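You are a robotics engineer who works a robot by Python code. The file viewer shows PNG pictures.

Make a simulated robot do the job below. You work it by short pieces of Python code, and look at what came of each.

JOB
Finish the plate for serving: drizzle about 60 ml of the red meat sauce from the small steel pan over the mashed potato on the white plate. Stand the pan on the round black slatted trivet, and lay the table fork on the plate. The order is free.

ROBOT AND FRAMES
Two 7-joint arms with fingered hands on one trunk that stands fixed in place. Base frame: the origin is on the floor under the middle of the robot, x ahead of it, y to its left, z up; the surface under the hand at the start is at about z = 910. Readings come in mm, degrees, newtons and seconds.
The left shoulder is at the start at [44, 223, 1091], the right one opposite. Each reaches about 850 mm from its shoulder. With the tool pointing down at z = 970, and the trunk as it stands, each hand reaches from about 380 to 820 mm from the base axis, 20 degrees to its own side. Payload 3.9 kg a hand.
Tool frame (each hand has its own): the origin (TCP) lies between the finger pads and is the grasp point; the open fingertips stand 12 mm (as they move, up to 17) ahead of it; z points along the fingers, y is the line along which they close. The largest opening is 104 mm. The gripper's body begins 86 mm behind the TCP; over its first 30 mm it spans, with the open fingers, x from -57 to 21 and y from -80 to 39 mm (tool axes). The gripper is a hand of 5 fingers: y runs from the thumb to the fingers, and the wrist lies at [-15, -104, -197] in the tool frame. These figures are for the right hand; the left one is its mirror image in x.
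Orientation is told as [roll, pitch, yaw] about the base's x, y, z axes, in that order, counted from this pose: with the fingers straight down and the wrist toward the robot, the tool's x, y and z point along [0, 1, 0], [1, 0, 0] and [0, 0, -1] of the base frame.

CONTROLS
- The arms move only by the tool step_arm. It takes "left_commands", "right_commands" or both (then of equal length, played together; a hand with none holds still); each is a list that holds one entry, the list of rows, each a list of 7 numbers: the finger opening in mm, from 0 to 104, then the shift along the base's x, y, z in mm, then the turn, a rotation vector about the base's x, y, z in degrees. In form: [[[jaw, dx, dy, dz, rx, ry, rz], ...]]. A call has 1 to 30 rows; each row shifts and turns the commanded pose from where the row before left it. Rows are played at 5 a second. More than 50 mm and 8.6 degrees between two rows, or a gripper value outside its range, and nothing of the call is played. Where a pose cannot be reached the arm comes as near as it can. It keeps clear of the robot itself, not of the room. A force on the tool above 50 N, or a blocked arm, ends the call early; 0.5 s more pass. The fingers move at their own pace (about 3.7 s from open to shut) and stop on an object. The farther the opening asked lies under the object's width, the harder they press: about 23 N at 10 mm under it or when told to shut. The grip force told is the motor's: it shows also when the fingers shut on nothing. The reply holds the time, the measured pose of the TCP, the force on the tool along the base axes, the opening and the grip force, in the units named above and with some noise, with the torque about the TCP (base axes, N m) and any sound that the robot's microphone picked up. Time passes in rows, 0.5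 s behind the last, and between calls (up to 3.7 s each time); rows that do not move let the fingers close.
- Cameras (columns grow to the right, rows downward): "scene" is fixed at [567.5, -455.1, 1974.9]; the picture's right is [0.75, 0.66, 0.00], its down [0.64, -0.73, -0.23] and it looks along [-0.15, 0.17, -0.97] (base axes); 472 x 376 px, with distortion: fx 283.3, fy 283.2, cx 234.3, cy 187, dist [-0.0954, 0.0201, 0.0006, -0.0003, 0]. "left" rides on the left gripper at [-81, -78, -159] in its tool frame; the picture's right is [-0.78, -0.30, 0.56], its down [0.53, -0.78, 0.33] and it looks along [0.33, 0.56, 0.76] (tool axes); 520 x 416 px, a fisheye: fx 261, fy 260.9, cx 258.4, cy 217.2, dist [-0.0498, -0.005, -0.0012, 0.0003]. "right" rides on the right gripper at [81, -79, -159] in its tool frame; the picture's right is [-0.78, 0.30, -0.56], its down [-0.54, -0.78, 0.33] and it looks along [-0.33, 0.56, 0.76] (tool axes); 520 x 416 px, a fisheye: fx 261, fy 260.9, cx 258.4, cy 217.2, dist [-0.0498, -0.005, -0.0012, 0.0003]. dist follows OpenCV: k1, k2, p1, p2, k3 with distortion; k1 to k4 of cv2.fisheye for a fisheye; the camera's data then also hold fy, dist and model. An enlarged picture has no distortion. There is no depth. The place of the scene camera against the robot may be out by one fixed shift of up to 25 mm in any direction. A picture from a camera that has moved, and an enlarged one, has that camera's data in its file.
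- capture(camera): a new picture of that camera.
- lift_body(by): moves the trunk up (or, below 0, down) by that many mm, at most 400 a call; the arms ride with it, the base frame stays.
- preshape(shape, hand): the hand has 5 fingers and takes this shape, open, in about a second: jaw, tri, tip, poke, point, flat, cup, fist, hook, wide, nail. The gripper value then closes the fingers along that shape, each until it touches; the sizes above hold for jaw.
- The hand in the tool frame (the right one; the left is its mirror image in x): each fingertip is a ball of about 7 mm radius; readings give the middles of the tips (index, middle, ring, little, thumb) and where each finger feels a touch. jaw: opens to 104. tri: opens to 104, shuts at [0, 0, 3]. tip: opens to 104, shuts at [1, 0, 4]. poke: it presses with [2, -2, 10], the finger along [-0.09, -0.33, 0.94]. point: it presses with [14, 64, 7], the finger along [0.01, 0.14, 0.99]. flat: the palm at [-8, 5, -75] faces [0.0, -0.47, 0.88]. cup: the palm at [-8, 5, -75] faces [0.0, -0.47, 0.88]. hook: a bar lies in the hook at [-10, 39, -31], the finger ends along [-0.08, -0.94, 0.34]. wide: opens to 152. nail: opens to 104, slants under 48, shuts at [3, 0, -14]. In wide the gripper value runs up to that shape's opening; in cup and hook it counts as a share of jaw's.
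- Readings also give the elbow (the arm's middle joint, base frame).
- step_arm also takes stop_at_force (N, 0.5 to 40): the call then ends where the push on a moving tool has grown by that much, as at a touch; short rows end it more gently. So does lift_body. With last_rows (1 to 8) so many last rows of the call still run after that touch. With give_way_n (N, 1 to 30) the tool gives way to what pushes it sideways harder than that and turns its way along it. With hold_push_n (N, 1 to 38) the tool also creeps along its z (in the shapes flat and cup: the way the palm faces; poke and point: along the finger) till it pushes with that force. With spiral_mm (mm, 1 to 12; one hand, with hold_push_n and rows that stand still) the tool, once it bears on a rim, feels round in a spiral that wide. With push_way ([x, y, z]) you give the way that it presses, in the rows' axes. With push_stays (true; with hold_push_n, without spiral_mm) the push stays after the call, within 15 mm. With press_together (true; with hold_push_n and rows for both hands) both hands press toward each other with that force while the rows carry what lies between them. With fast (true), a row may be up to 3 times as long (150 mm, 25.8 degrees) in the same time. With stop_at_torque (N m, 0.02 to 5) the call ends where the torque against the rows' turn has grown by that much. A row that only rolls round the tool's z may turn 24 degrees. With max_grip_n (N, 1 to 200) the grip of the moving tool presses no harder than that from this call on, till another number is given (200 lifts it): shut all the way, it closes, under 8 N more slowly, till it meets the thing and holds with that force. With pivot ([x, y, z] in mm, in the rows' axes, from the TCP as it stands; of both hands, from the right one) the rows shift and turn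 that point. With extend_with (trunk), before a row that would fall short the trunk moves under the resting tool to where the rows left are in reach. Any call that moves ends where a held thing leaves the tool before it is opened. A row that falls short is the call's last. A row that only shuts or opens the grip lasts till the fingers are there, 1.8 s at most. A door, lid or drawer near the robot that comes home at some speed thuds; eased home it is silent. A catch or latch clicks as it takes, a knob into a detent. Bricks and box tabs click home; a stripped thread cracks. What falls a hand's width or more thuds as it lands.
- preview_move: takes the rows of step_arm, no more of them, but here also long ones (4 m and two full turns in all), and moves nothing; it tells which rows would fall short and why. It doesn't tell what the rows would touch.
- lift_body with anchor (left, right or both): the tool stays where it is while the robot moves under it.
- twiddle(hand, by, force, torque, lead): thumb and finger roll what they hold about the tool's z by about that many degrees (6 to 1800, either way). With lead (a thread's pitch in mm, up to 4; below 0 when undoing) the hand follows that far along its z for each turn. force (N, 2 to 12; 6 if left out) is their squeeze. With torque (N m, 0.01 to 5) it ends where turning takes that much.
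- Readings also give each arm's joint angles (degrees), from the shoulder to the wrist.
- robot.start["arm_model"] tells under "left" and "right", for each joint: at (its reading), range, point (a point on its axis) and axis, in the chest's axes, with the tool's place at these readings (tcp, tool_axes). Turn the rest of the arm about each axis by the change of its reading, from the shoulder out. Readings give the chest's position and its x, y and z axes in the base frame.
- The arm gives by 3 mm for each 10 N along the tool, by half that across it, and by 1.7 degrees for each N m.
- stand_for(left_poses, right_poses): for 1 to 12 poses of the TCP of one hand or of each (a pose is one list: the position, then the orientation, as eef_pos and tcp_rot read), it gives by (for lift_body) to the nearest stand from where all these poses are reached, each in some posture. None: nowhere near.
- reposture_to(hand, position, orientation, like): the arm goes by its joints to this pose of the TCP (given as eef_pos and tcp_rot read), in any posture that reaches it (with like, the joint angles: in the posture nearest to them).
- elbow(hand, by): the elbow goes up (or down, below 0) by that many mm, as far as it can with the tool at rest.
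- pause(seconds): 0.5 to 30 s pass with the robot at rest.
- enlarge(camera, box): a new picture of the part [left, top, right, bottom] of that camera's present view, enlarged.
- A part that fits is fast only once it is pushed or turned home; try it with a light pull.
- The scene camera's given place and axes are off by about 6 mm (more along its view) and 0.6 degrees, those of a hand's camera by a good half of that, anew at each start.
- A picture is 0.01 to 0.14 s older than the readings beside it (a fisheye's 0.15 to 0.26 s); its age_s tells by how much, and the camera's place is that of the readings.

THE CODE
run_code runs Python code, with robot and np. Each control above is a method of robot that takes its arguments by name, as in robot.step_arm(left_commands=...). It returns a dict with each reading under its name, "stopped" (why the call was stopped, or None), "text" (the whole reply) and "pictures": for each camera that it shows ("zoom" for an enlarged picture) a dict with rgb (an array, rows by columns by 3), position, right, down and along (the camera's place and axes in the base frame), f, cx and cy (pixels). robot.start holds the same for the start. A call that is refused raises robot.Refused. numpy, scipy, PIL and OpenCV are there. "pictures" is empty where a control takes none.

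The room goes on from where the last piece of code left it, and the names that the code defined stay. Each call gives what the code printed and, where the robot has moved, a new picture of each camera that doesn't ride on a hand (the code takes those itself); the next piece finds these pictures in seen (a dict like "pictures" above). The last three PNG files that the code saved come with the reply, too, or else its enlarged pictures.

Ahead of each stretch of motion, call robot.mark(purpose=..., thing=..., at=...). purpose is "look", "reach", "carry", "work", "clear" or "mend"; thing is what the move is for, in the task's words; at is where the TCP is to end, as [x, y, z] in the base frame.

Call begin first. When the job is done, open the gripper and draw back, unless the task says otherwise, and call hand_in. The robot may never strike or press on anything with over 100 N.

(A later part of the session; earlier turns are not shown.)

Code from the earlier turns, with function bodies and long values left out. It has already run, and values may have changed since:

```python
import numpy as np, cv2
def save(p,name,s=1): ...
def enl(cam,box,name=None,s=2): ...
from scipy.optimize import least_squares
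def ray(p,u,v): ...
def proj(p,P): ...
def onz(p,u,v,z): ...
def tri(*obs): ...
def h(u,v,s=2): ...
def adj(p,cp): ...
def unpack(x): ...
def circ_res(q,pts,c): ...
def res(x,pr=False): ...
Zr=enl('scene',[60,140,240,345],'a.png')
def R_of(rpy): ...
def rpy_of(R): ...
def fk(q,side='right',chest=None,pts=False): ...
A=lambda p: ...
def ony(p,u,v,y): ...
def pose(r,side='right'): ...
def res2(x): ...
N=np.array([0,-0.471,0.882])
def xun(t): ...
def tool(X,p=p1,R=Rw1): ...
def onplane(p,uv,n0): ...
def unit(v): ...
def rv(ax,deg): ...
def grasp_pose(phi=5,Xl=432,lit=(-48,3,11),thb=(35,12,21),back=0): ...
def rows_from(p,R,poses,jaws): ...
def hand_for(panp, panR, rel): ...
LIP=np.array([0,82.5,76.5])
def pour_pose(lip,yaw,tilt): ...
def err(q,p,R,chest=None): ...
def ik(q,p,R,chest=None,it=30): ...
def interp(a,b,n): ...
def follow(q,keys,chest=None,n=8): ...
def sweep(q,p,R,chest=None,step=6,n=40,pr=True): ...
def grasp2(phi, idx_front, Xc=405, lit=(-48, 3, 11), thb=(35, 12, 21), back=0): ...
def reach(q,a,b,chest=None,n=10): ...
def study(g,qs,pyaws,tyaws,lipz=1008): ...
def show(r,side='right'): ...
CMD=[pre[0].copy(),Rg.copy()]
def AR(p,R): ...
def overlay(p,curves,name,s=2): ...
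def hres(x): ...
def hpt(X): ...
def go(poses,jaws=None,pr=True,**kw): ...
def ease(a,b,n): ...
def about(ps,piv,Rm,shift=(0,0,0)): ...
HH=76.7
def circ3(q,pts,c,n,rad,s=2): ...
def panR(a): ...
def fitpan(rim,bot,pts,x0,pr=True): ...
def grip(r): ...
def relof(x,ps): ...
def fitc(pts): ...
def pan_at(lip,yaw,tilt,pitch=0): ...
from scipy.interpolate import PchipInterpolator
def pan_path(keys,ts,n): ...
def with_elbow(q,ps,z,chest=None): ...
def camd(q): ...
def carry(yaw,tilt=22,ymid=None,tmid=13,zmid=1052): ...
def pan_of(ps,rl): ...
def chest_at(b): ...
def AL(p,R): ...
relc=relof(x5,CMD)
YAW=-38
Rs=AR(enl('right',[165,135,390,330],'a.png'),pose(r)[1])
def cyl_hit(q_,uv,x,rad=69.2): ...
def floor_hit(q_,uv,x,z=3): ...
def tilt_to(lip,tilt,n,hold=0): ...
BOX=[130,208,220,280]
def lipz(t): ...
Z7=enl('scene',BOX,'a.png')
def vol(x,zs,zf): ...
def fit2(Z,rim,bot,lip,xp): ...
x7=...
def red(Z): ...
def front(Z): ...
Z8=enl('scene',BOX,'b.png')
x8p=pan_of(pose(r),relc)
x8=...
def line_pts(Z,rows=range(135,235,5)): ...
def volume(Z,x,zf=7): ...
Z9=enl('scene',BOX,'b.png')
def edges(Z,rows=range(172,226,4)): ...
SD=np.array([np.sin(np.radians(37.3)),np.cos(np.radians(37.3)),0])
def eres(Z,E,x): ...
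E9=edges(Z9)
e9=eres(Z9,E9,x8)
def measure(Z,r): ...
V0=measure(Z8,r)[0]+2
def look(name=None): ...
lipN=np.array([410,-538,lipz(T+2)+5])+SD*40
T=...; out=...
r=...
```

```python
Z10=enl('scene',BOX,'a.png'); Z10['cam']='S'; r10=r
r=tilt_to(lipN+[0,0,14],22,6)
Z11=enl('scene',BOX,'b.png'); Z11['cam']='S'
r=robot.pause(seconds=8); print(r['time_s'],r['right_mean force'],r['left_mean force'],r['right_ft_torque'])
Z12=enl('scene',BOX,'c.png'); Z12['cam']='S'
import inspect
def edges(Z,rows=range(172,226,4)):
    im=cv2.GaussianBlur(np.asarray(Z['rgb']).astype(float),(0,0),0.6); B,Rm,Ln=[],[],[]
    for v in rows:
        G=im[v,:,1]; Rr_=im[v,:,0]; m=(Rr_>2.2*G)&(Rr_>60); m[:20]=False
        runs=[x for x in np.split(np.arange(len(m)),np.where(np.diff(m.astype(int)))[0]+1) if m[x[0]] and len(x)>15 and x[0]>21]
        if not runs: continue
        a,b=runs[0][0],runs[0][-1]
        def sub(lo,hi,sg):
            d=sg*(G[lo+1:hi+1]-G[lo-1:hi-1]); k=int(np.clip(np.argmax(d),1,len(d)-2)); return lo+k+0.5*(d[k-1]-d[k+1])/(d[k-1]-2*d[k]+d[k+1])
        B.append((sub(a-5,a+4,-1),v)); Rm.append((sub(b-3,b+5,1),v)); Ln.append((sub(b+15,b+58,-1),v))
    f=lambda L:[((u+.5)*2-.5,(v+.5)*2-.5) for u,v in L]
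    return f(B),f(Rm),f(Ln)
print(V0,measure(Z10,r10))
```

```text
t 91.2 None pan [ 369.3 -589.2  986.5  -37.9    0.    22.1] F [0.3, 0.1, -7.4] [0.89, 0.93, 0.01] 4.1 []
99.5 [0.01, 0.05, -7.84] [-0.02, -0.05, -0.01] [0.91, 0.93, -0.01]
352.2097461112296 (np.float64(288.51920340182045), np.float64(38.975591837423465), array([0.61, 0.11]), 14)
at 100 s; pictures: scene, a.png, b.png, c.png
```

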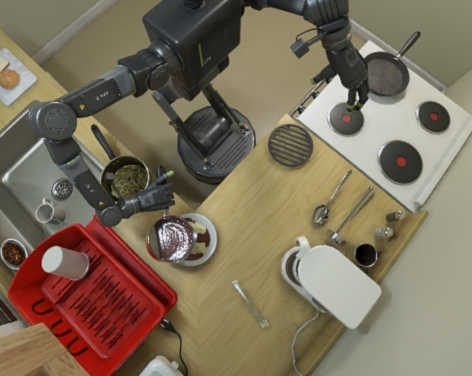

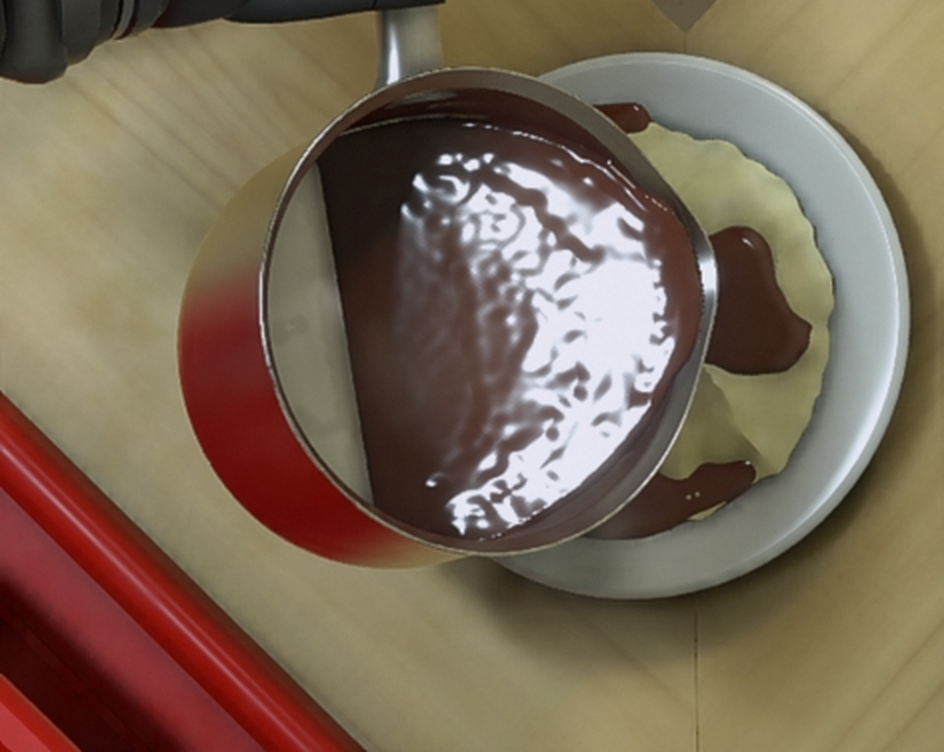

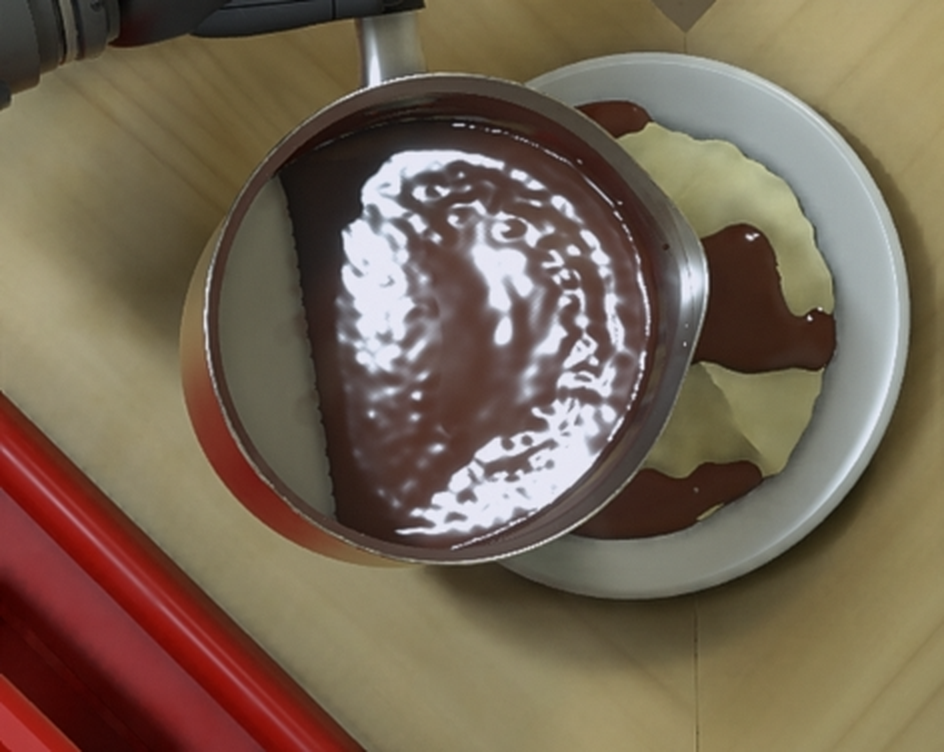

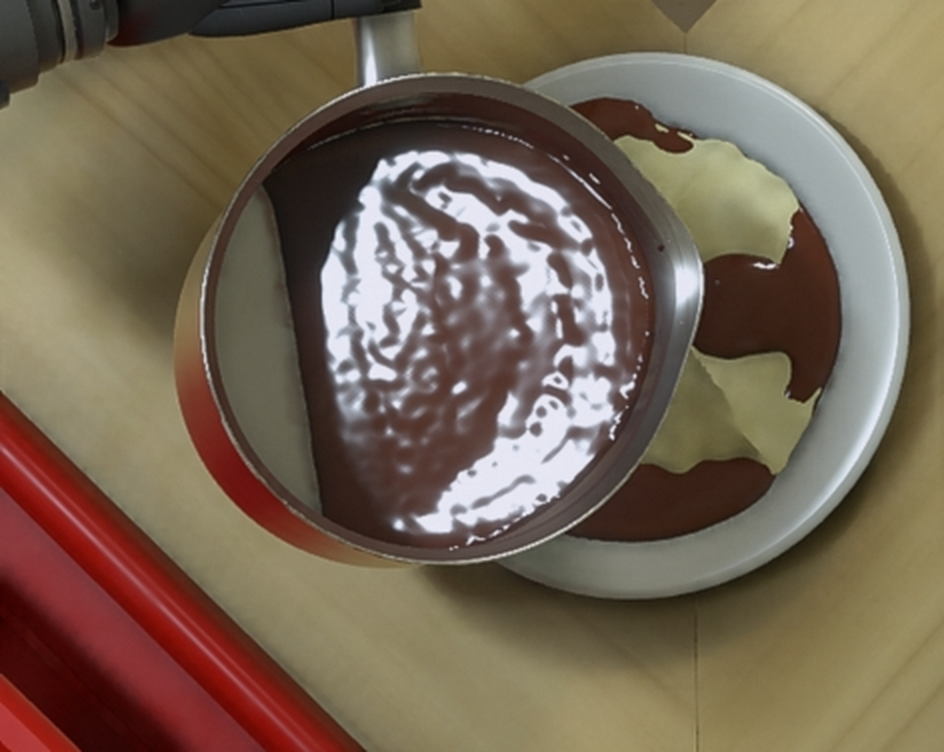

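```python
x12p=pan_of(pose(r),relc); print(x12p)
x12=fit2(Z12,[(199,330),(211,250),(248,175),(310,114),(380,81),(450,72),(520,82),(575,106),(211,410),(250,483),(310,533),(380,558),(460,564),(540,546),(605,503)],[(174,350),(183,430),(220,500),(275,545),(345,567),(185,280)],(704,277),x12p)
relc=relof(x12,CMD); print(relc[0],rpy_of(relc[1]))
lip12=x12[:3]+panR(x12[3:])@LIP
qn=np.array(r['right_joint angles']); CH2=(np.array(r['chest position']),np.array(r['chest axes']).T)
TRIV=np.array([456,-1.5,923.])
def cpath(keys,ts,n):
    f=PchipInterpolator(ts,np.array(keys,float)); t=np.linspace(0,1,n+1)[1:]; t=3*t**2-2*t**3
    return [(k[:3],panR(k[3:])) for k in f(t)]
for yaw in (-25,-10,5,20,35):
    PP=cpath([x12,[455,-420,995,-38+(yaw+38)*0.4,0,11],[470,-170,985,-38+(yaw+38)*0.8,0,4],[*TRIV[:2],945,yaw,0,1],],[0,0.3,0.7,1],29)
    poses=[hand_for(*pp,relc) for pp in PP]; ext=[hand_for(TRIV,panR([yaw,0,0]),relc)]; qq=qn.copy(); print(yaw)
    for i,ps in enumerate(poses+ext):
        qq,e=ik(qq,*ps,CH2)
        if i in (6,10,14,18,22,29): J=fk(qq,chest=CH2,pts=True)[2]; print('  ',qq.round(0),round(e),'elbow',J[3].round(0),'wrist',J[5].round(0),camd(qq))
    print(robot.preview_move(right_commands=[rows_from(*CMD,poses+ext,[0]*30)])['text'].split('right fingertips')[0])
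```

```text
[ 369.45 -587.5   985.21  -37.9     0.12   22.15]
fit [ 368.67 -589.46  985.36  -36.58   -0.43   26.89    1.54] 0.76 lip [ 432.96 -502.45 1016.28]
[-179.37   30.85   45.41] [ 27.82 -50.1   81.32]
-25
   [  1. 109. -42. 101.  15.  65.  72.] 0 elbow [  26. -541. 1315.] wrist [ 252. -570. 1115.] 86
   [ -1.  98. -29. 110.  10.  53.  77.] 0 elbow [  31. -552. 1258.] wrist [ 281. -487. 1099.] 96
   [  9.  75. -28. 121. -21.  36. 103.] 0 elbow [  44. -540. 1134.] wrist [ 292. -373. 1083.] 105
   [ 29.  59. -51. 125. -44.  21. 120.] 0 elbow [ 110. -499. 1071.] wrist [ 297. -261. 1068.] 106
   [ 41.  47. -70. 123. -57.   9. 128.] 0 elbow [ 171. -452. 1046.] wrist [ 293. -174. 1043.] 106
   [ 34.  35. -70. 115. -63.   8. 124.] 0 elbow [ 172. -400.  996.] wrist [ 286. -119.  996.] 106
every row is in reach

-10
   [  0. 108. -41.  98.  12.  69.  73.] 0 elbow [  28. -542. 1312.] wrist [ 256. -579. 1115.] 81
   [ -3.  96. -26. 105.   4.  62.  81.] 0 elbow [  32. -552. 1250.] wrist [ 291. -506. 1099.] 87
   [  8.  74. -24. 115. -23.  52. 104.] 0 elbow [  44. -538. 1128.] wrist [ 310. -401. 1083.] 96
   [ 23.  58. -39. 119. -40.  44. 117.] 0 elbow [  97. -496. 1058.] wrist [ 324. -295. 1068.] 103
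   [ 29.  46. -50. 118. -51.  38. 121.] 0 elbow [ 137. -449. 1018.] wrist [ 325. -212. 1043.] 105
   [ 27.  36. -55. 111. -55.  37. 116.] 0 elbow [ 144. -404.  982.] wrist [ 322. -159.  996.] 105
every row is in reach

5
   [ -1. 107. -39.  96.  10.  73.  73.] 0 elbow [  30. -543. 1307.] wrist [ 260. -588. 1115.] 77
   [ -5.  93. -20. 100.  -3.  71.  85.] 0 elbow [  32. -553. 1232.] wrist [ 303. -524. 1099.] 75
   [ 11.  71. -22. 108. -26.  68. 107.] 0 elbow [  51. -532. 1113.] wrist [ 333. -426. 1083.] 81
   [ 23.  55. -34. 111. -38.  65. 116.] 0 elbow [ 104. -489. 1049.] wrist [ 357. -323. 1068.] 88
   [ 28.  43. -43. 109. -46.  62. 118.] 0 elbow [ 140. -441. 1011.] wrist [ 366. -242. 1043.] 92
   [ 27.  35. -48. 103. -50.  62. 113.] 0 elbow [ 150. -399.  981.] wrist [ 367. -188.  996.] 90
every row is in reach

20
   [ -2. 106. -37.  93.   7.  77.  74.] 0 elbow [  32. -544. 1302.] wrist [ 264. -597. 1115.] 72
   [ -4.  86. -14.  95. -13.  81.  93.] 0 elbow [  30. -552. 1195.] wrist [ 317. -540. 1099.] 60
   [ 16.  66. -22. 100. -29.  84. 109.] 0 elbow [  67. -523. 1095.] wrist [ 360. -446. 1083.] 62
   [ 27.  51. -32. 102. -37.  84. 116.] 0 elbow [ 123. -475. 1041.] wrist [ 395. -343. 1068.] 67
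   [ 32.  40. -40.  99. -43.  84. 117.] 0 elbow [ 161. -425. 1009.] wrist [ 413. -260. 1043.] 69
   [ 32.  31. -45.  92. -47.  85. 112.] 0 elbow [ 174. -383.  985.] wrist [ 418. -205.  996.] 64
every row is in reach

35
   [ -3. 105. -35.  91.   4.  81.  75.] 0 elbow [  34. -545. 1296.] wrist [ 270. -606. 1115.] 66
   [  3.  78. -12.  89. -22.  93.  99.] 0 elbow [  35. -546. 1154.] wrist [ 333. -555. 1099.] 43
   [ 23.  62. -23.  92. -32. 100. 110.] 0 elbow [  90. -510. 1079.] wrist [ 390. -462. 1083.] 43
   [ 33.  46. -32.  91. -37. 103. 116.] 0 elbow [ 153. -456. 1036.] wrist [ 437. -355. 1068.] 47
   [ 38.  35. -39.  87. -42. 104. 116.] 0 elbow [ 192. -401. 1012.] wrist [ 462. -266. 1043.] 46
   [ 38.  26. -44.  78. -46. 106. 111.] 0 elbow [ 208. -356.  994.] wrist [ 472. -208.  996.] 37
every row is in reach
at 104 s; pictures: scene
```

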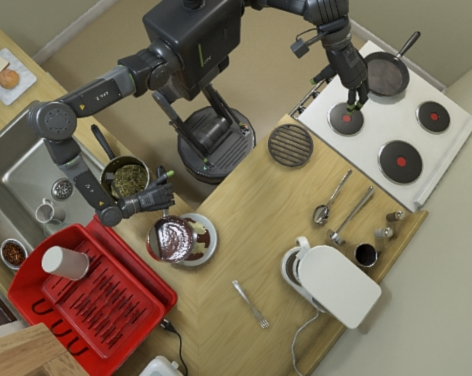

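```python
Zpot=enl('scene',[20,90,170,225],'a.png'); Zpot['cam']='S'
obs=[(A(Zr),[(307,150),(318,190),(345,215),(395,229),(435,216),(462,193)]),(Rs,[(0,697),(120,752),(210,813),(300,912),(365,1035)])]
s=least_squares(lambda x:np.concatenate([circ3(q_,pp,x[:3],np.array([0,0,1.]),x[3]) for q_,pp in obs]),[100,-533,1000,90]); POT=s.x; print('pot',POT,s.fun.std())
def potd(X):
    d=np.linalg.norm(X[:2]-POT[:2])-POT[3]; return np.hypot(max(d,0),max(X[2]-POT[2],0))
def sim(poses,q,ch):
    best=1e9; em=0; cm=1e9
    for ps in poses:
        q,e=ik(q,*ps,ch); J=fk(q,chest=ch,pts=True)[2]; best=min(best,potd(J[3])); em=max(em,e); cm=min(cm,camd(q))
    return q.round(0),'err',round(em),'pot',round(best),'cam',cm,'elbow',J[3].round(0),'wrist',J[5].round(0)
for yaw in (-40,-28,-15,10):
  for (xm,zm) in ((470,1060),(520,1000),(440,1040)):
    PP=cpath([x12,[xm-10,-420,zm,-37+(yaw+37)*0.4,0,11],[xm,-150,zm,-37+(yaw+37)*0.8,0,4],[*TRIV[:2],950,yaw,0,1],],[0,0.3,0.7,1],20)
    poses=[hand_for(*pp,relc) for pp in PP]; ext=[hand_for(TRIV,panR([yaw,0,0]),relc)]
    print(yaw,xm,zm,*sim(poses+ext,qn.copy(),CH2))
```

```text
pot [ 101.78 -533.89 1000.47   88.95] 0.7486623820875901
-40 470 1060 [-66. 144.  39. 137. 131.  36. -24.] err 147 pot 253 cam 81 elbow [ 268. -410. 1317.] wrist [ 260. -176. 1125.]
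-40 520 1000 [  64.   27. -108.  115.  -57.  -36.  134.] err 0 pot 84 cam 81 elbow [ 278. -360. 1085.] wrist [261. -71. 996.]
-40 440 1040 [ 47.  30. -89. 115. -49. -23. 114.] err 0 pot 117 cam 81 elbow [ 225. -371. 1020.] wrist [261. -71. 996.]
-28 470 1060 [-66. 145.  37. 131. 107.  32.  -5.] err 115 pot 263 cam 80 elbow [ 273. -402. 1318.] wrist [ 285. -177. 1115.]
-28 520 1000 [ 52.  36. -92. 116. -87. -11. 155.] err 0 pot 48 cam 81 elbow [ 227. -403. 1050.] wrist [ 280. -110.  996.]
-28 440 1040 [ 54.  36. -95. 116. -86. -13. 156.] err 0 pot 113 cam 81 elbow [ 234. -403. 1058.] wrist [ 280. -110.  996.]
-15 470 1060 [-65. 141.  33. 131.  82.  31.  11.] err 104 pot 272 cam 78 elbow [ 258. -423. 1315.] wrist [ 287. -204. 1107.]
-15 520 1000 [ 24.  34. -53. 113. -64.  32. 122.] err 0 pot 26 cam 80 elbow [ 134. -393.  969.] wrist [ 309. -147.  996.]
-15 440 1040 [ 25.  35. -56. 113. -61.  30. 120.] err 0 pot 30 cam 80 elbow [ 140. -398.  975.] wrist [ 309. -147.  996.]
10 470 1060 [-63. 140.  27. 122.  40.  45.  42.] err 89 pot 278 cam 67 elbow [ 251. -428. 1323.] wrist [ 328. -243. 1095.]
10 520 1000 [ 27.  32. -43. 100. -51.  71. 115.] err 0 pot 30 cam 64 elbow [ 150. -387.  974.] wrist [ 384. -195.  996.]
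10 440 1040 [ 28.  33. -46. 100. -50.  70. 114.] err 0 pot 22 cam 71 elbow [ 154. -393.  979.] wrist [ 384. -195.  996.]
at 105 s; pictures: a.png
```

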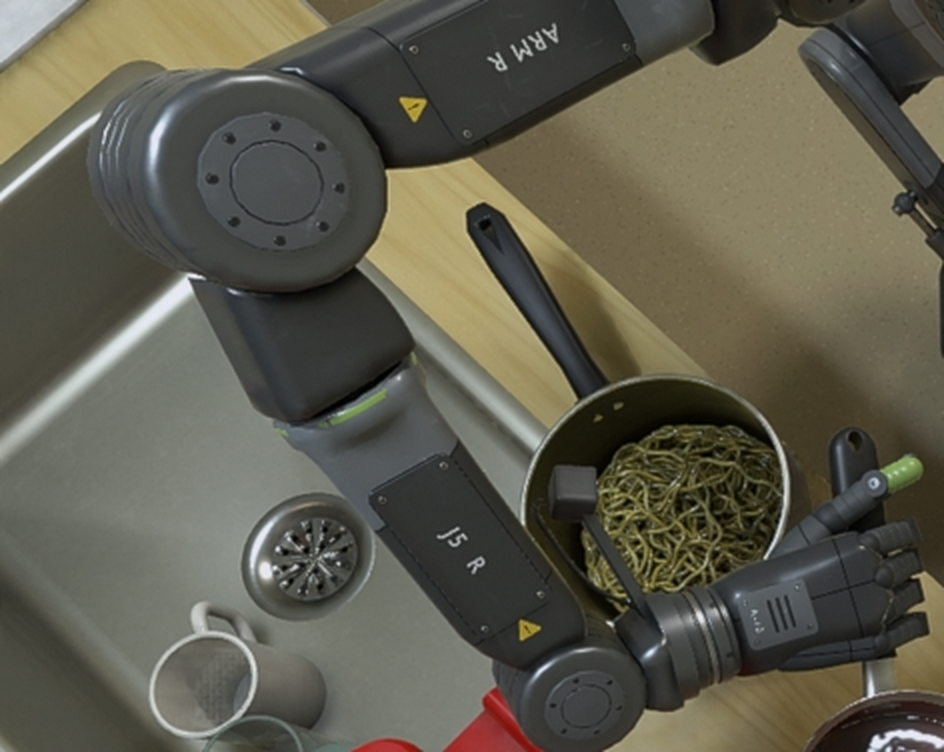

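```python
def mkpath(yaw,xm,z1,z2,n=29):
    PP=cpath([x12,[xm-10,-420,z1,-37+(yaw+37)*0.4,0,11],[xm,-150,z2,-37+(yaw+37)*0.8,0,4],[*TRIV[:2],950,yaw,0,1],],[0,0.3,0.7,1],n)
    return PP,[hand_for(*pp,relc) for pp in PP],[hand_for(TRIV,panR([yaw,0,0]),relc)]
for yaw in (-45,-38,-29):
  for (xm,z1,z2) in ((430,1010,1040),(450,1010,1060),(450,1025,1040),(470,1005,1050)):
    PP,poses,ext=mkpath(yaw,xm,z1,z2); print(yaw,xm,z1,z2,*sim(poses+ext,qn.copy(),CH2))
PP,poses,ext=mkpath(-38,450,1015,1045); qq=qn.copy()
for i,ps in enumerate(poses+ext):
    qq,e=ik(qq,*ps,CH2); J=fk(qq,chest=CH2,pts=True)[2]
    if i%2: print(i,qq.round(0),J[3].round(0),J[5].round(0),round(potd(J[3])),round(potd(J[5])))
```

```text
-45 430 1010 1040 [ 31.  24. -72. 114. -28. -20.  81.] err 0 pot 76 cam 81 elbow [ 174. -343.  963.] wrist [256. -53. 996.]
-45 450 1010 1060 [ 50.  27. -92. 114. -48. -32. 114.] err 0 pot 140 cam 81 elbow [ 240. -355. 1025.] wrist [256. -53. 996.]
-45 450 1025 1040 [ 47.  27. -89. 114. -46. -30. 110.] err 0 pot 132 cam 81 elbow [ 230. -355. 1014.] wrist [256. -53. 996.]
-45 470 1005 1050 [  59.   25. -103.  114.  -51.  -39.  124.] err 0 pot 153 cam 81 elbow [ 270. -349. 1061.] wrist [256. -53. 996.]
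-38 430 1010 1040 [ 43.  31. -84. 116. -45. -17. 108.] err 0 pot 103 cam 81 elbow [ 210. -375. 1008.] wrist [264. -77. 996.]
-38 450 1010 1060 [  60.   30. -103.  116.  -59.  -30.  132.] err 0 pot 155 cam 81 elbow [ 263. -372. 1069.] wrist [264. -77. 996.]
-38 450 1025 1040 [ 55.  31. -97. 116. -57. -26. 127.] err 0 pot 136 cam 81 elbow [ 248. -375. 1050.] wrist [264. -77. 996.]
-38 470 1005 1050 [  65.   28. -109.  116.  -60.  -35.  137.] err 0 pot 140 cam 81 elbow [ 278. -365. 1091.] wrist [264. -77. 996.]
-29 430 1010 1040 [ 43.  35. -82. 116. -73.  -5. 138.] err 0 pot 82 cam 81 elbow [ 203. -399. 1020.] wrist [ 278. -107.  996.]
-29 450 1010 1060 [  62.   34. -105.  116.  -80.  -22.  154.] err 0 pot 137 cam 81 elbow [ 258. -395. 1086.] wrist [ 278. -107.  996.]
-29 450 1025 1040 [ 56.  36. -97. 116. -81. -16. 151.] err 0 pot 120 cam 81 elbow [ 239. -400. 1062.] wrist [ 278. -107.  996.]
-29 470 1005 1050 [  62.   35. -104.  116.  -80.  -21.  154.] err 0 pot 118 cam 81 elbow [ 256. -396. 1084.] wrist [ 278. -107.  996.]
1 [  2. 115. -52.  95.  15.  71.  68.] [  22. -530. 1347.] [ 212. -622. 1130.] 347 139
3 [  3. 114. -51.  98.  16.  70.  69.] [  21. -531. 1344.] [ 220. -607. 1128.] 343 137
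5 [  3. 113. -48. 101.  18.  66.  70.] [  21. -534. 1336.] [ 234. -582. 1125.] 335 135
7 [  4. 110. -44. 106.  19.  61.  70.] [  21. -538. 1323.] [ 248. -546. 1122.] 322 135
9 [  5. 107. -39. 113.  20.  53.  70.] [  22. -543. 1306.] [ 258. -499. 1120.] 305 139
11 [  5. 102. -34. 122.  20.  41.  71.] [  25. -549. 1281.] [ 260. -440. 1122.] 280 154
13 [  0.  88. -20. 130.   1.  24.  89.] [  31. -553. 1205.] [ 260. -370. 1126.] 204 187
15 [ 36.  76. -53. 136. -32.   9. 120.] [  77. -539. 1152.] [ 261. -299. 1130.] 152 234
17 [ 71.  66. -91. 138. -41.  -8. 130.] [ 156. -516. 1172.] [ 261. -235. 1130.] 172 281
19 [  77.   54. -100.  136.  -36.  -20.  125.] [ 214. -479. 1170.] [ 262. -184. 1120.] 173 319
21 [  73.   44. -101.  132.  -38.  -26.  123.] [ 248. -441. 1145.] [ 263. -142. 1094.] 168 347
23 [  68.   37. -101.  127.  -42.  -29.  123.] [ 263. -409. 1116.] [ 264. -111. 1065.] 163 370
25 [  64.   33. -100.  122.  -45.  -29.  123.] [ 267. -387. 1093.] [ 264.  -89. 1041.] 161 387
27 [  62.   31. -100.  120.  -47.  -29.  123.] [ 267. -376. 1081.] [ 264.  -78. 1028.] 161 396
29 [ 55.  31. -98. 116. -57. -26. 127.] [ 249. -375. 1052.] [264. -77. 996.] 138 395
at 105 s; pictures: none, as the robot has not moved
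```

```python
YT=-33
f=PchipInterpolator([0,0.3,0.7,1],np.array([x12,[445,-420,1012,-36,0,11],[455,-150,1055,-34,0,4],[*TRIV[:2],950,YT,0,0]],float))
def seg(t0,t1,n):
    t=np.linspace(0,1,n+1)[1:]; t=0.3*t+0.7*(3*t**2-2*t**3); return [hand_for(k[:3],panR(k[3:]),relc) for k in f(t0+(t1-t0)*t)]
s1,s2=seg(0,0.52,15),seg(0.52,1,14); ext=[hand_for(TRIV,panR([YT,0,0]),relc)]
print(sim(s1,qn.copy(),CH2)); a=sim(s1+s2+ext,qn.copy(),CH2); print(a)
pv=robot.preview_move(right_commands=[rows_from(*CMD,s1+s2+ext,[0]*30)])['text'].split('right fingertips')[0]; print(pv)
if 'every row' in pv and a[4]>110:
    robot.mark(purpose='carry',thing='small steel pan',at=[float(x) for x in ext[0][0]])
    r=go(s1,0,pr=False); print(r['stopped'],r['right_joint angles'],r['right_elbow'])
    ch=(np.array(r['chest position']),np.array(r['chest axes']).T); a=sim(s2+ext,np.array(r['right_joint angles']),ch); print(a)
    if r['stopped'] is None and a[4]>95 and a[2]<3:
        r=go(s2,0); grip(r)
    Z13=enl('scene',[245,105,340,185],'a.png'); Z13['cam']='S'
    L13=AL(enl('left',[300,265,415,395],'b.png'),pose(r,'left')[1])
    Zp2=enl('scene',[140,205,232,280],'c.png')
```

```text
(array([ 13.,  80., -27., 131., -22.,  23., 112.]), 'err', 0, 'pot', 162, 'cam', 81, 'elbow', array([  44., -547., 1162.]), 'wrist', array([ 270., -347., 1134.]))
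(array([  65.,   31., -109.,  116.,  -70.,  -29.,  146.]), 'err', 0, 'pot', 140, 'cam', 81, 'elbow', array([ 272., -380., 1095.]), 'wrist', array([271., -94., 996.]))
every row is in reach

None [11.8, 79.9, -25.4, 131.5, -23.5, 23.3, 113.6] [45.0, -544.7, 1160.7]
(array([  65.,   32., -109.,  116.,  -70.,  -29.,  146.]), 'err', 0, 'pot', 140, 'cam', 106, 'elbow', array([ 272., -380., 1095.]), 'wrist', array([271., -94., 996.]))
t 113.0 stopped None
  right_eef_pos [322.4, 121.6, 997.2]
  right_tcp_rot [27.6, -50.1, 48.5]
  right_contact_force [0.2, 0.5, -7.7]
  right_ft_torque [1.01, 0.93, -0.01]
  right_gripper_width 1.8
  right_gripper_force 22.8
  right_shape hook
  right_fingertips [[6.9, -7.4, -46.9], [-9.3, -12.7, -57.9], [-26.0, -13.3, -61.2], [-42.0, -10.9, -58.2], [47.3, 51.9, -45.5]]
  right_touch [[9.0, 13.4, -38.1], [-9.2, -8.3, -59.8], [-25.6, -10.3, -64.2], [-41.3, -6.5, -60.3], [34.1, 9.9, -60.7]]
  right_joint angles [67.3, 33.1, -106.2, 120.4, -60.8, -27.6, 138.3]
  right_elbow [272.5, -386.8, 1108.4]
  right joints allow a turn about the tool's z of [150.0, -180.0]
  trunk travel left (down, up) [-339.0, 53.0]
  chest position [-24.3, 0.1, 1223.2]
  chest axes [[0.9999, 0.0, -0.0136], [0.0, 1.0, 0.0008], [0.0136, -0.0008, 0.9999]]
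  cmd [322.37 122.07 995.41] [ 27.82 -50.1   48.32]
[[6.9, 2.3, 30.6], [-9.3, -7.6, 23.4], [-26.0, -9.6, 20.8], [-42.0, -6.1, 22.3], [47.3, 55.3, 3.9]]
[[9.0, 24.8, 28.6], [-9.2, -4.6, 19.7], [-25.6, -8.4, 16.7], [-41.3, -3.2, 18.4], [34.1, 11.1, 10.3]]
at 114 s; pictures: scene, a.png, b.png, c.png
```

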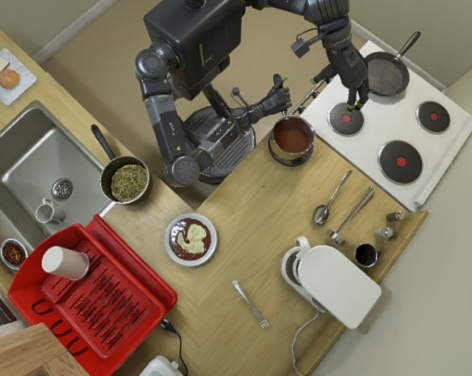

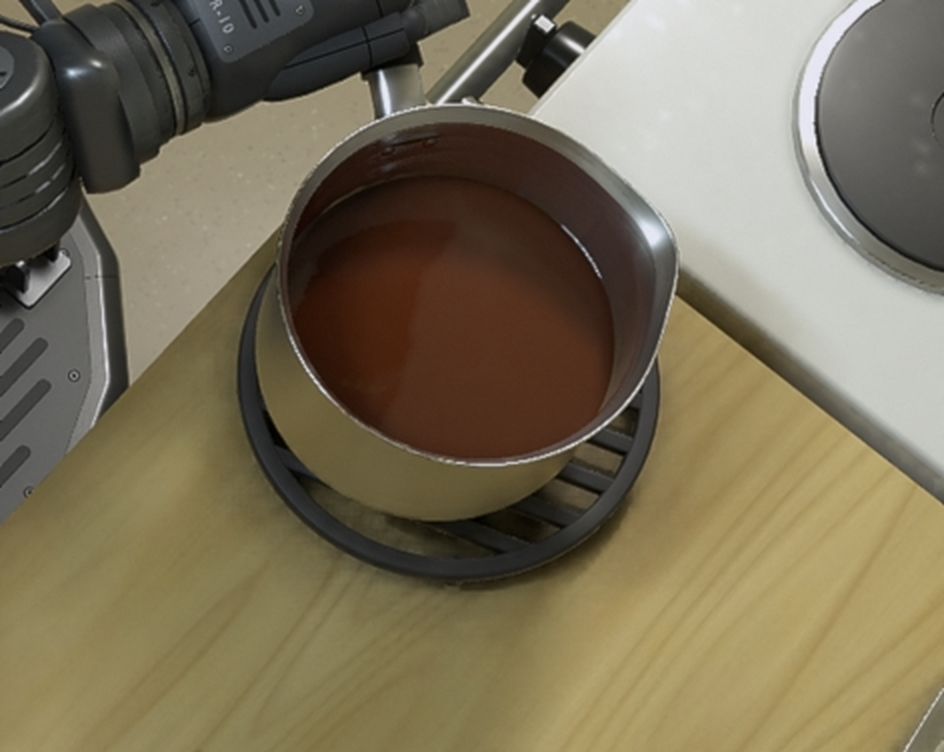

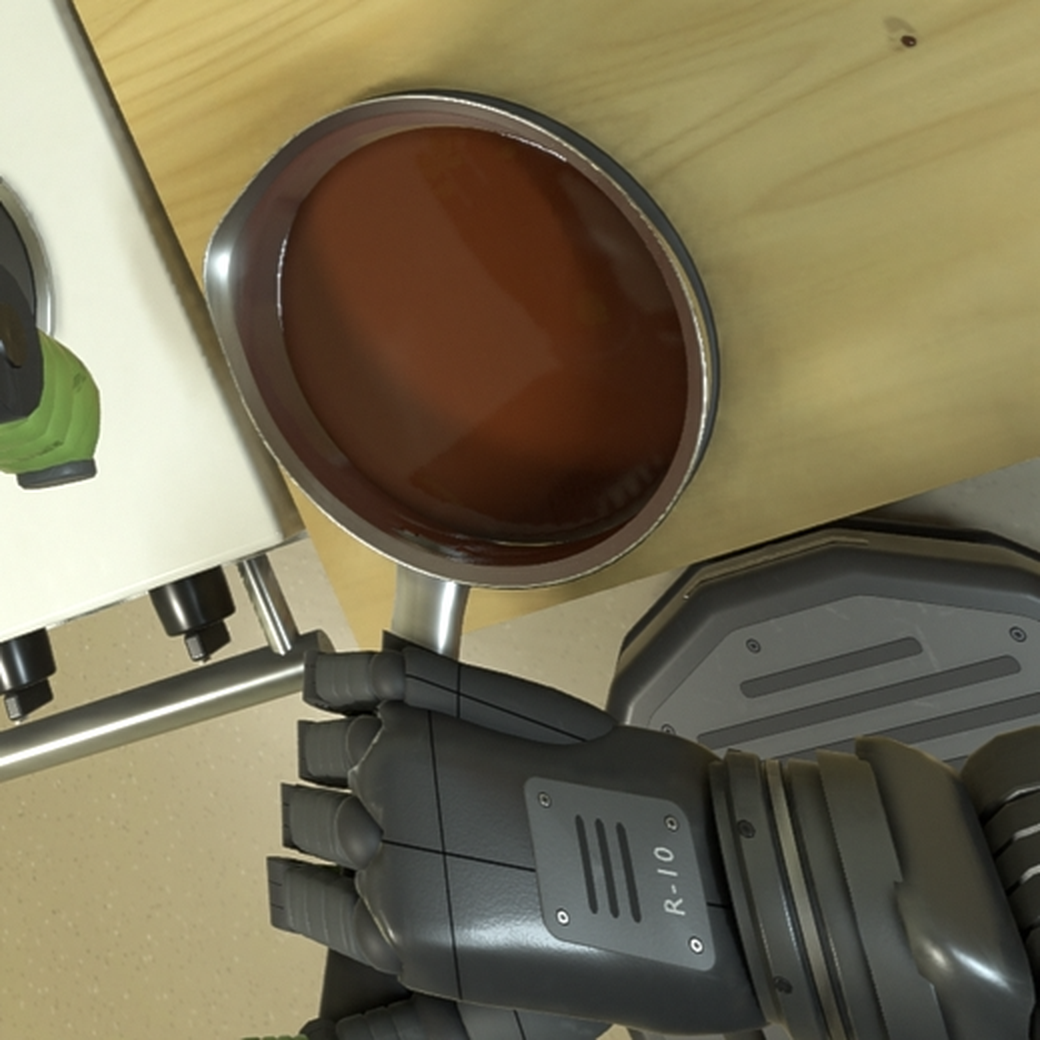

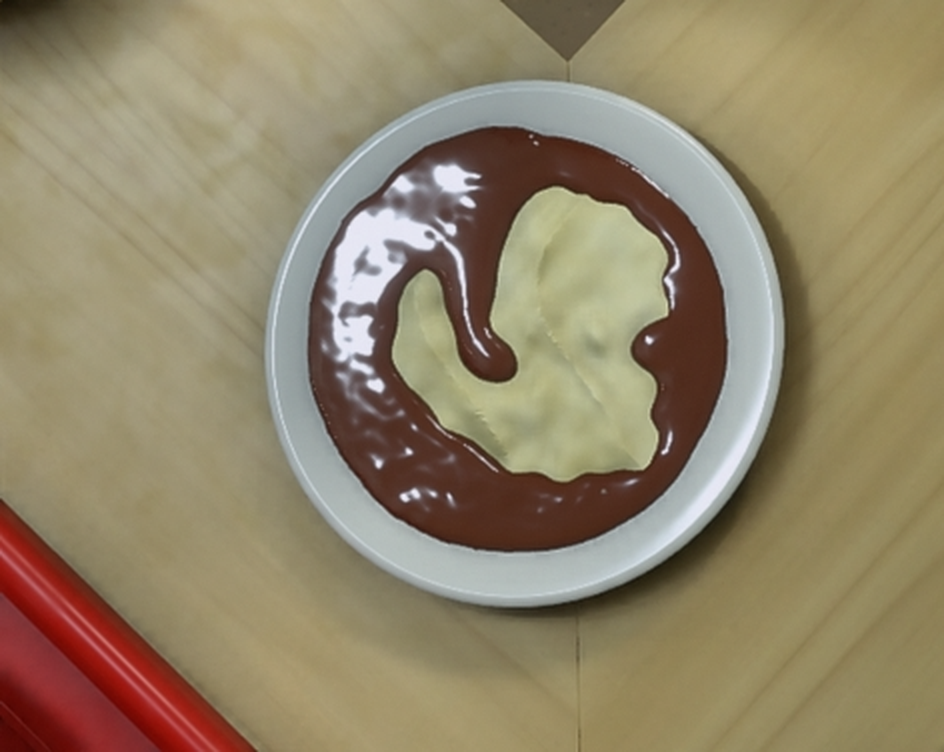

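```python
x13=fitpan([(A(Z13),[(276,280),(286,213),(325,158),(385,118),(450,104),(520,114),(290,340),(330,398),(395,443),(470,465),(540,458),(605,424),(645,375)]),
  (L13,[(420,93),(350,110),(295,140),(500,108),(580,155),(650,222),(700,310),(712,400),(690,480),(640,544),(570,580),(500,588),(420,571),(340,522),(275,455)])],
  [(A(Z13),[(256,350),(268,412),(310,468),(370,506),(440,521),(510,505),(560,470)])],
  [(A(Z13),(672,229),LIP,0.4),(L13,(207,255),LIP,0.4)],pan_of(pose(r),relc))
print(pan_of(pose(r),relc))
s=least_squares(lambda x:np.concatenate([circ3(q_,pp,x[:3],np.array([0,0,1.]),90.9) for q_,pp in [(A(Z13),[(237,390),(255,465),(310,533),(390,572),(460,581),(540,568),(615,515),(655,440),(660,390),(250,305)]),(L13,[(718,370),(700,280),(650,200),(580,135),(480,95)])]]),TRIV); print('trivet',s.x)
print('drop',onz(L13,*h(908,41),910))
```

```text
pan [448.27 -18.55 958.02 -34.68  -0.51   2.63] rms 0.58 lowest 954.8 lip [ 496.63   52.48 1030.64]
[456.14  -2.01 952.24 -32.98  -0.14   0.02]
trivet [456.44  -2.05 919.58]
drop [ 483.1  -200.93  910.  ]
at 114 s; pictures: none, as the robot has not moved
```

```python
relc=relof(x13,CMD); YT=-33
TRIV=np.array([456.3,-1.6,923.])
dn=lambda z: hand_for(np.array([*TRIV[:2],z]),panR([YT,0,0]),relc)
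robot.mark(purpose='carry',thing='small steel pan',at=[float(x) for x in dn(923)[0]])
r=go(interp(CMD,dn(934),6)+[dn(z) for z in (931,928,926,924,922,920,918,916,914)],0,stop_at_force=5); grip(r)
print(pan_of(pose(r),relc))
Z14=enl('scene',[245,105,340,185],'a.png'); Z14['cam']='S'
L14=AL(enl('left',[300,265,415,395],'b.png'),pose(r,'left')[1])
R14=robot.capture(camera='right')['pictures']['right']; save(R14,'c.png',2)
```

```text
t 116.5 stopped stopped in row 11 (right hand): the force on the tool changed by as much as was asked; the commanded pose now lies on the row's line, as far along as the tool got
  right_eef_pos [325.8, 133.0, 969.5]
  right_tcp_rot [28.4, -52.5, 49.4]
  right_contact_force [0.5, 0.1, -6.8]
  right_ft_torque [0.9, 0.84, -0.01]
  right_gripper_width 1.3
  right_gripper_force 22.7
  right_shape hook
  right_fingertips [[6.9, -7.4, -46.9], [-9.3, -12.7, -57.9], [-25.6, -12.5, -64.2], [-42.3, -13.2, -61.1], [49.0, 50.3, -44.2]]
  right_touch [[8.8, 13.3, -38.2], [-9.1, -8.0, -60.3], [-26.5, -10.5, -65.5], [-41.4, -8.6, -61.2], [33.7, 9.5, -61.4]]
  right_joint angles [61.6, 30.6, -104.5, 113.3, -77.4, -25.7, 150.4]
  right_elbow [267.9, -372.5, 1080.5]
  right joints allow a turn about the tool's z of [160.0, -190.0]
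  trunk travel left (down, up) [-338.0, 54.0]
  chest position [-24.4, 0.1, 1223.1]
  chest axes [[0.9999, 0.0, -0.0135], [0.0001, 1.0, 0.0008], [0.0135, -0.0008, 0.9999]]
  stopped in row 11 (right hand) the force on the tool changed by as much as was asked; the commanded pose now lies on the row's line, as far along as the tool got
  cmd [325.8 133.  969.5] [ 28.4 -52.5  49.4]
[[6.9, 2.3, 30.6], [-9.3, -7.6, 23.4], [-25.6, -10.3, 17.8], [-42.3, -9.5, 20.8], [49.0, 54.5, 5.8]]
[[8.8, 24.7, 28.5], [-9.1, -4.5, 19.1], [-26.5, -9.2, 15.7], [-41.4, -5.5, 18.6], [33.7, 10.4, 9.9]]
[456.28  -2.81 930.09 -33.16  -0.45   0.21]
at 117 s; pictures: scene, a.png, b.png, c.png
```

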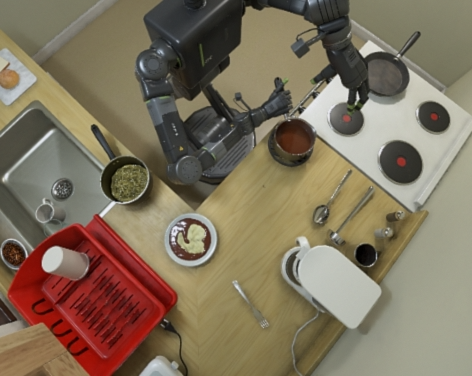

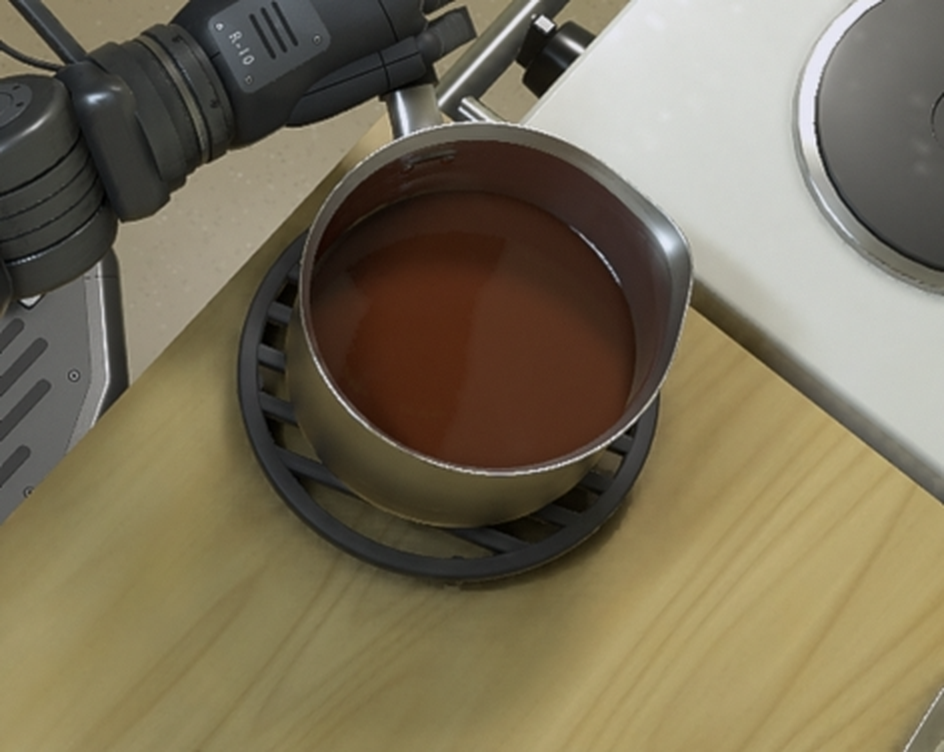

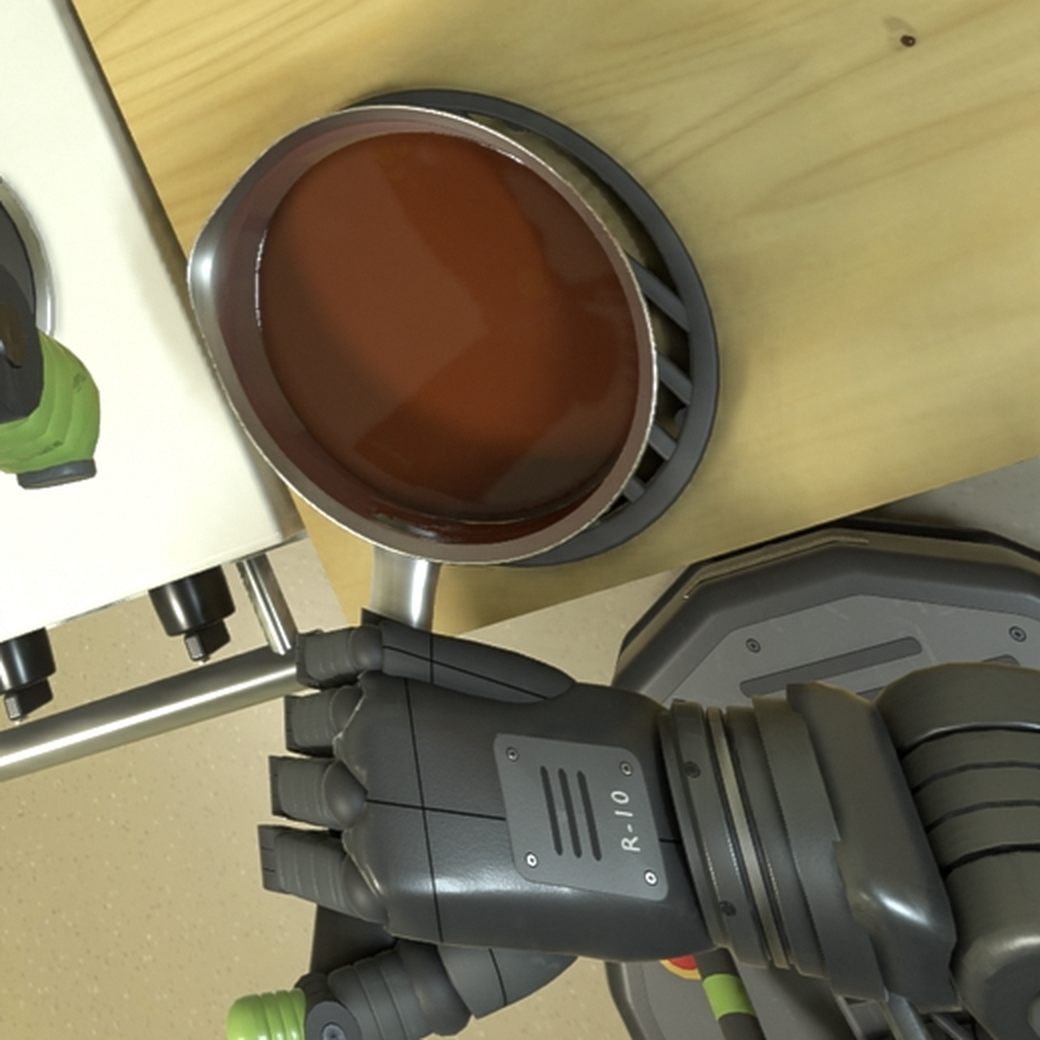

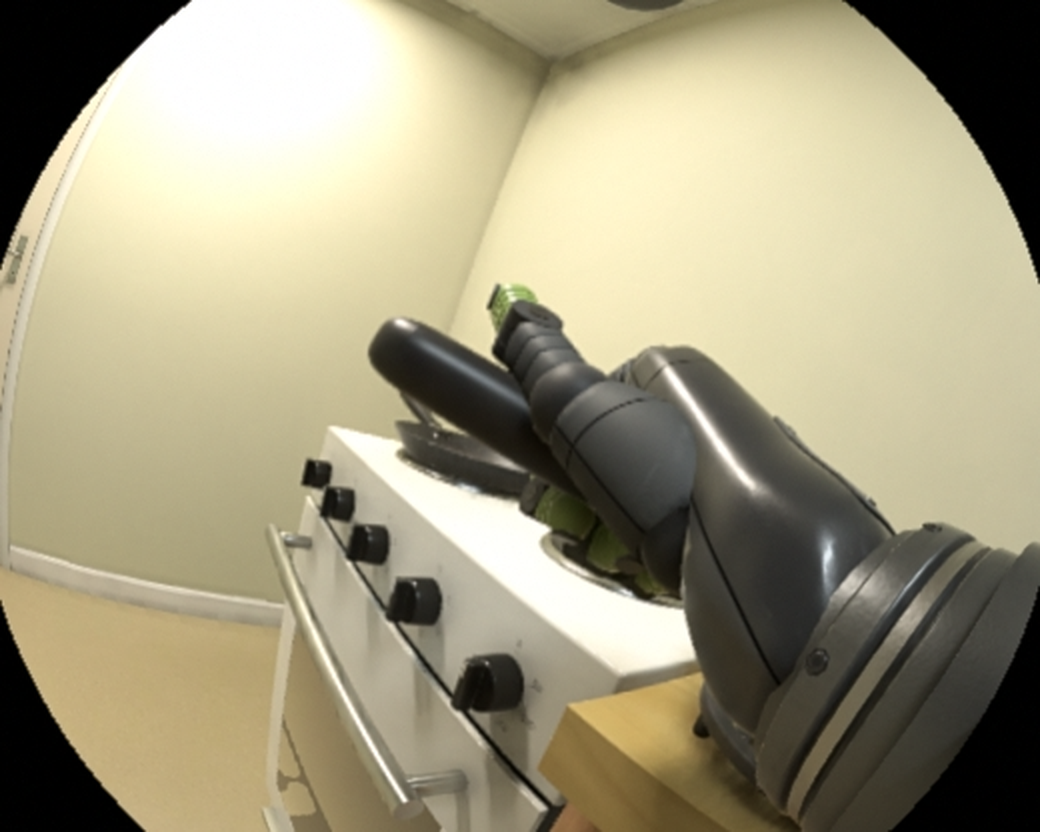

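```python
x14=fitpan([(A(Z14),[(300,290),(309,228),(345,174),(400,138),(470,122),(540,131),(313,350),(350,408),(415,453),(490,473),(560,465),(625,428),(662,380)]),
  (L14,[(390,104),(320,117),(265,150),(470,120),(545,165),(605,228),(645,305),(658,385),(642,462),(595,523),(530,558),(460,565),(385,548),(310,503),(252,440)])],
  [(A(Z14),[(286,360),(297,420),(335,474),(395,513),(460,527),(530,513),(580,478)])],
  [(A(Z14),(687,241),LIP,0.4),(L14,(190,262),LIP,0.4)],pan_of(pose(r),relc))
tg=(CMD[0]+[0,0,-3.5],CMD[1]); r=go(interp(CMD,tg,3)+[tg]*2,0)
```

```text
pan [456.2   -2.95 931.76 -33.92  -1.14   0.58] rms 0.34 lowest 930.2 lip [ 501.42   66.98 1007.41]
t 117.9 stopped None
  right_eef_pos [325.4, 134.5, 966.5]
  right_tcp_rot [27.5, -52.5, 50.2]
  right_contact_force [-1.3, 1.6, -2.6]
  right_mean force [-1.19, 1.56, -2.37]
  right_ft_torque [0.61, 0.55, -0.01]
  right_gripper_width 1.3
  right_gripper_force 22.7
  right_shape hook
  right_fingertips [[7.3, -8.6, -47.6], [-9.3, -12.7, -57.9], [-26.0, -13.3, -63.5], [-42.1, -13.6, -62.8], [48.8, 50.5, -44.1]]
  right_touch [[8.6, 11.9, -39.0], [-8.8, -7.5, -61.3], [-26.5, -10.8, -65.3], [-45.2, 9.7, -61.7], [34.1, 9.8, -61.3]]
  right_joint angles [61.5, 30.6, -104.6, 113.1, -78.0, -25.6, 150.4]
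  right_elbow [267.9, -372.5, 1080.5]
  right joints allow a turn about the tool's z of [160.0, -190.0]
  trunk travel left (down, up) [-338.0, 54.0]
  chest position [-24.7, -0.3, 1223.5]
  chest axes [[0.9999, 0.0001, -0.013], [-0.0001, 1.0, 0.0005], [0.013, -0.0005, 0.9999]]
  cmd [325.8 133.  966. ] [ 28.4 -52.5  49.4]
at 118 s; pictures: scene
```

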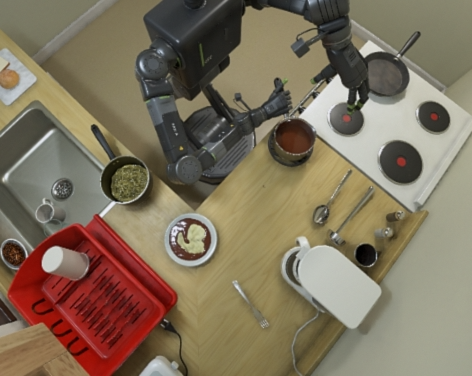

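```python
upd=unit(np.array([0,0,1.])*0.5-CMD[1]@N*0.5); print(upd)
clear=(CMD[0]+[0,0,4]+upd*75,CMD[1])
robot.mark(purpose='clear',thing='small steel pan',at=[float(x) for x in clear[0]])
b=CMD[0].copy()
r=go([(b+[0,0,dz],CMD[1]) for dz in (0.1,0.3,0.8,1.4,2,2.5,3,3.4,3.7,4)],104); grip(r)
if r['right_gripper_width']<36: r=go([tuple(CMD)]*2,104); grip(r)
if r['right_gripper_width']>36 and np.linalg.norm(r['right_contact_force'])<3:
    r=go(ease(CMD,clear,6),104)
Z15=enl('scene',[245,105,340,185],'a.png'); Z15['cam']='S'
L15=AL(enl('left',[300,265,415,395],'b.png'),pose(r,'left')[1])
```

```text
[ 0.05 -0.27  0.96]
t 121.4 stopped None
  right_eef_pos [325.2, 132.3, 968.2]
  right_tcp_rot [29.1, -52.6, 48.9]
  right_contact_force [-0.7, 0.7, 0.0]
  right_ft_torque [0.0, -0.02, 0.01]
  right_gripper_width 39.9
  right_gripper_force 0.1
  right_shape hook
  right_fingertips [[7.8, 34.3, -17.9], [-10.7, 36.5, -9.9], [-28.8, 31.2, -14.5], [-45.4, 21.5, -29.8], [49.3, 47.8, -41.9]]
  right_joint angles [60.5, 30.9, -103.5, 113.0, -79.1, -25.0, 151.8]
  right_elbow [263.5, -374.2, 1072.4]
  right joints allow a turn about the tool's z of [160.0, -190.0]
  trunk travel left (down, up) [-338.0, 53.0]
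  chest position [-24.8, -0.6, 1223.5]
  chest axes [[0.9999, 0.0, -0.0129], [0.0, 1.0, 0.0007], [0.0129, -0.0007, 0.9999]]
  cmd [325.8 133.  970. ] [ 28.4 -52.5  49.4]
[[7.8, 52.7, 36.6], [-10.7, 58.4, 42.6], [-28.8, 51.6, 41.0], [-45.4, 35.8, 32.1], [49.3, 53.3, 9.0]]
[]
t 123.6 stopped None
  right_eef_pos [330.1, 114.0, 1043.3]
  right_tcp_rot [29.1, -52.7, 48.9]
  right_contact_force [-0.6, 0.0, 0.7]
  right_ft_torque [0.02, 0.0, 0.02]
  right_gripper_width 39.9
  right_gripper_force 0.1
  right_shape hook
  right_fingertips [[7.8, 34.3, -17.9], [-10.7, 36.5, -9.9], [-28.8, 31.2, -14.5], [-46.0, 21.3, -29.3], [49.2, 48.1, -41.3]]
  right_joint angles [71.8, 35.9, -103.7, 123.0, -62.2, -24.5, 144.0]
  right_elbow [274.7, -398.6, 1129.2]
  right joints allow a turn about the tool's z of [140.0, -220.0]
  trunk travel left (down, up) [-338.0, 53.0]
  chest position [-24.7, -0.7, 1223.3]
  chest axes [[0.9999, 0.0, -0.013], [0.0, 1.0, 0.0009], [0.013, -0.0009, 0.9999]]
  cmd [ 329.88  112.6  1042.06] [ 28.4 -52.5  49.4]
at 124 s; pictures: scene, a.png, b.png
```

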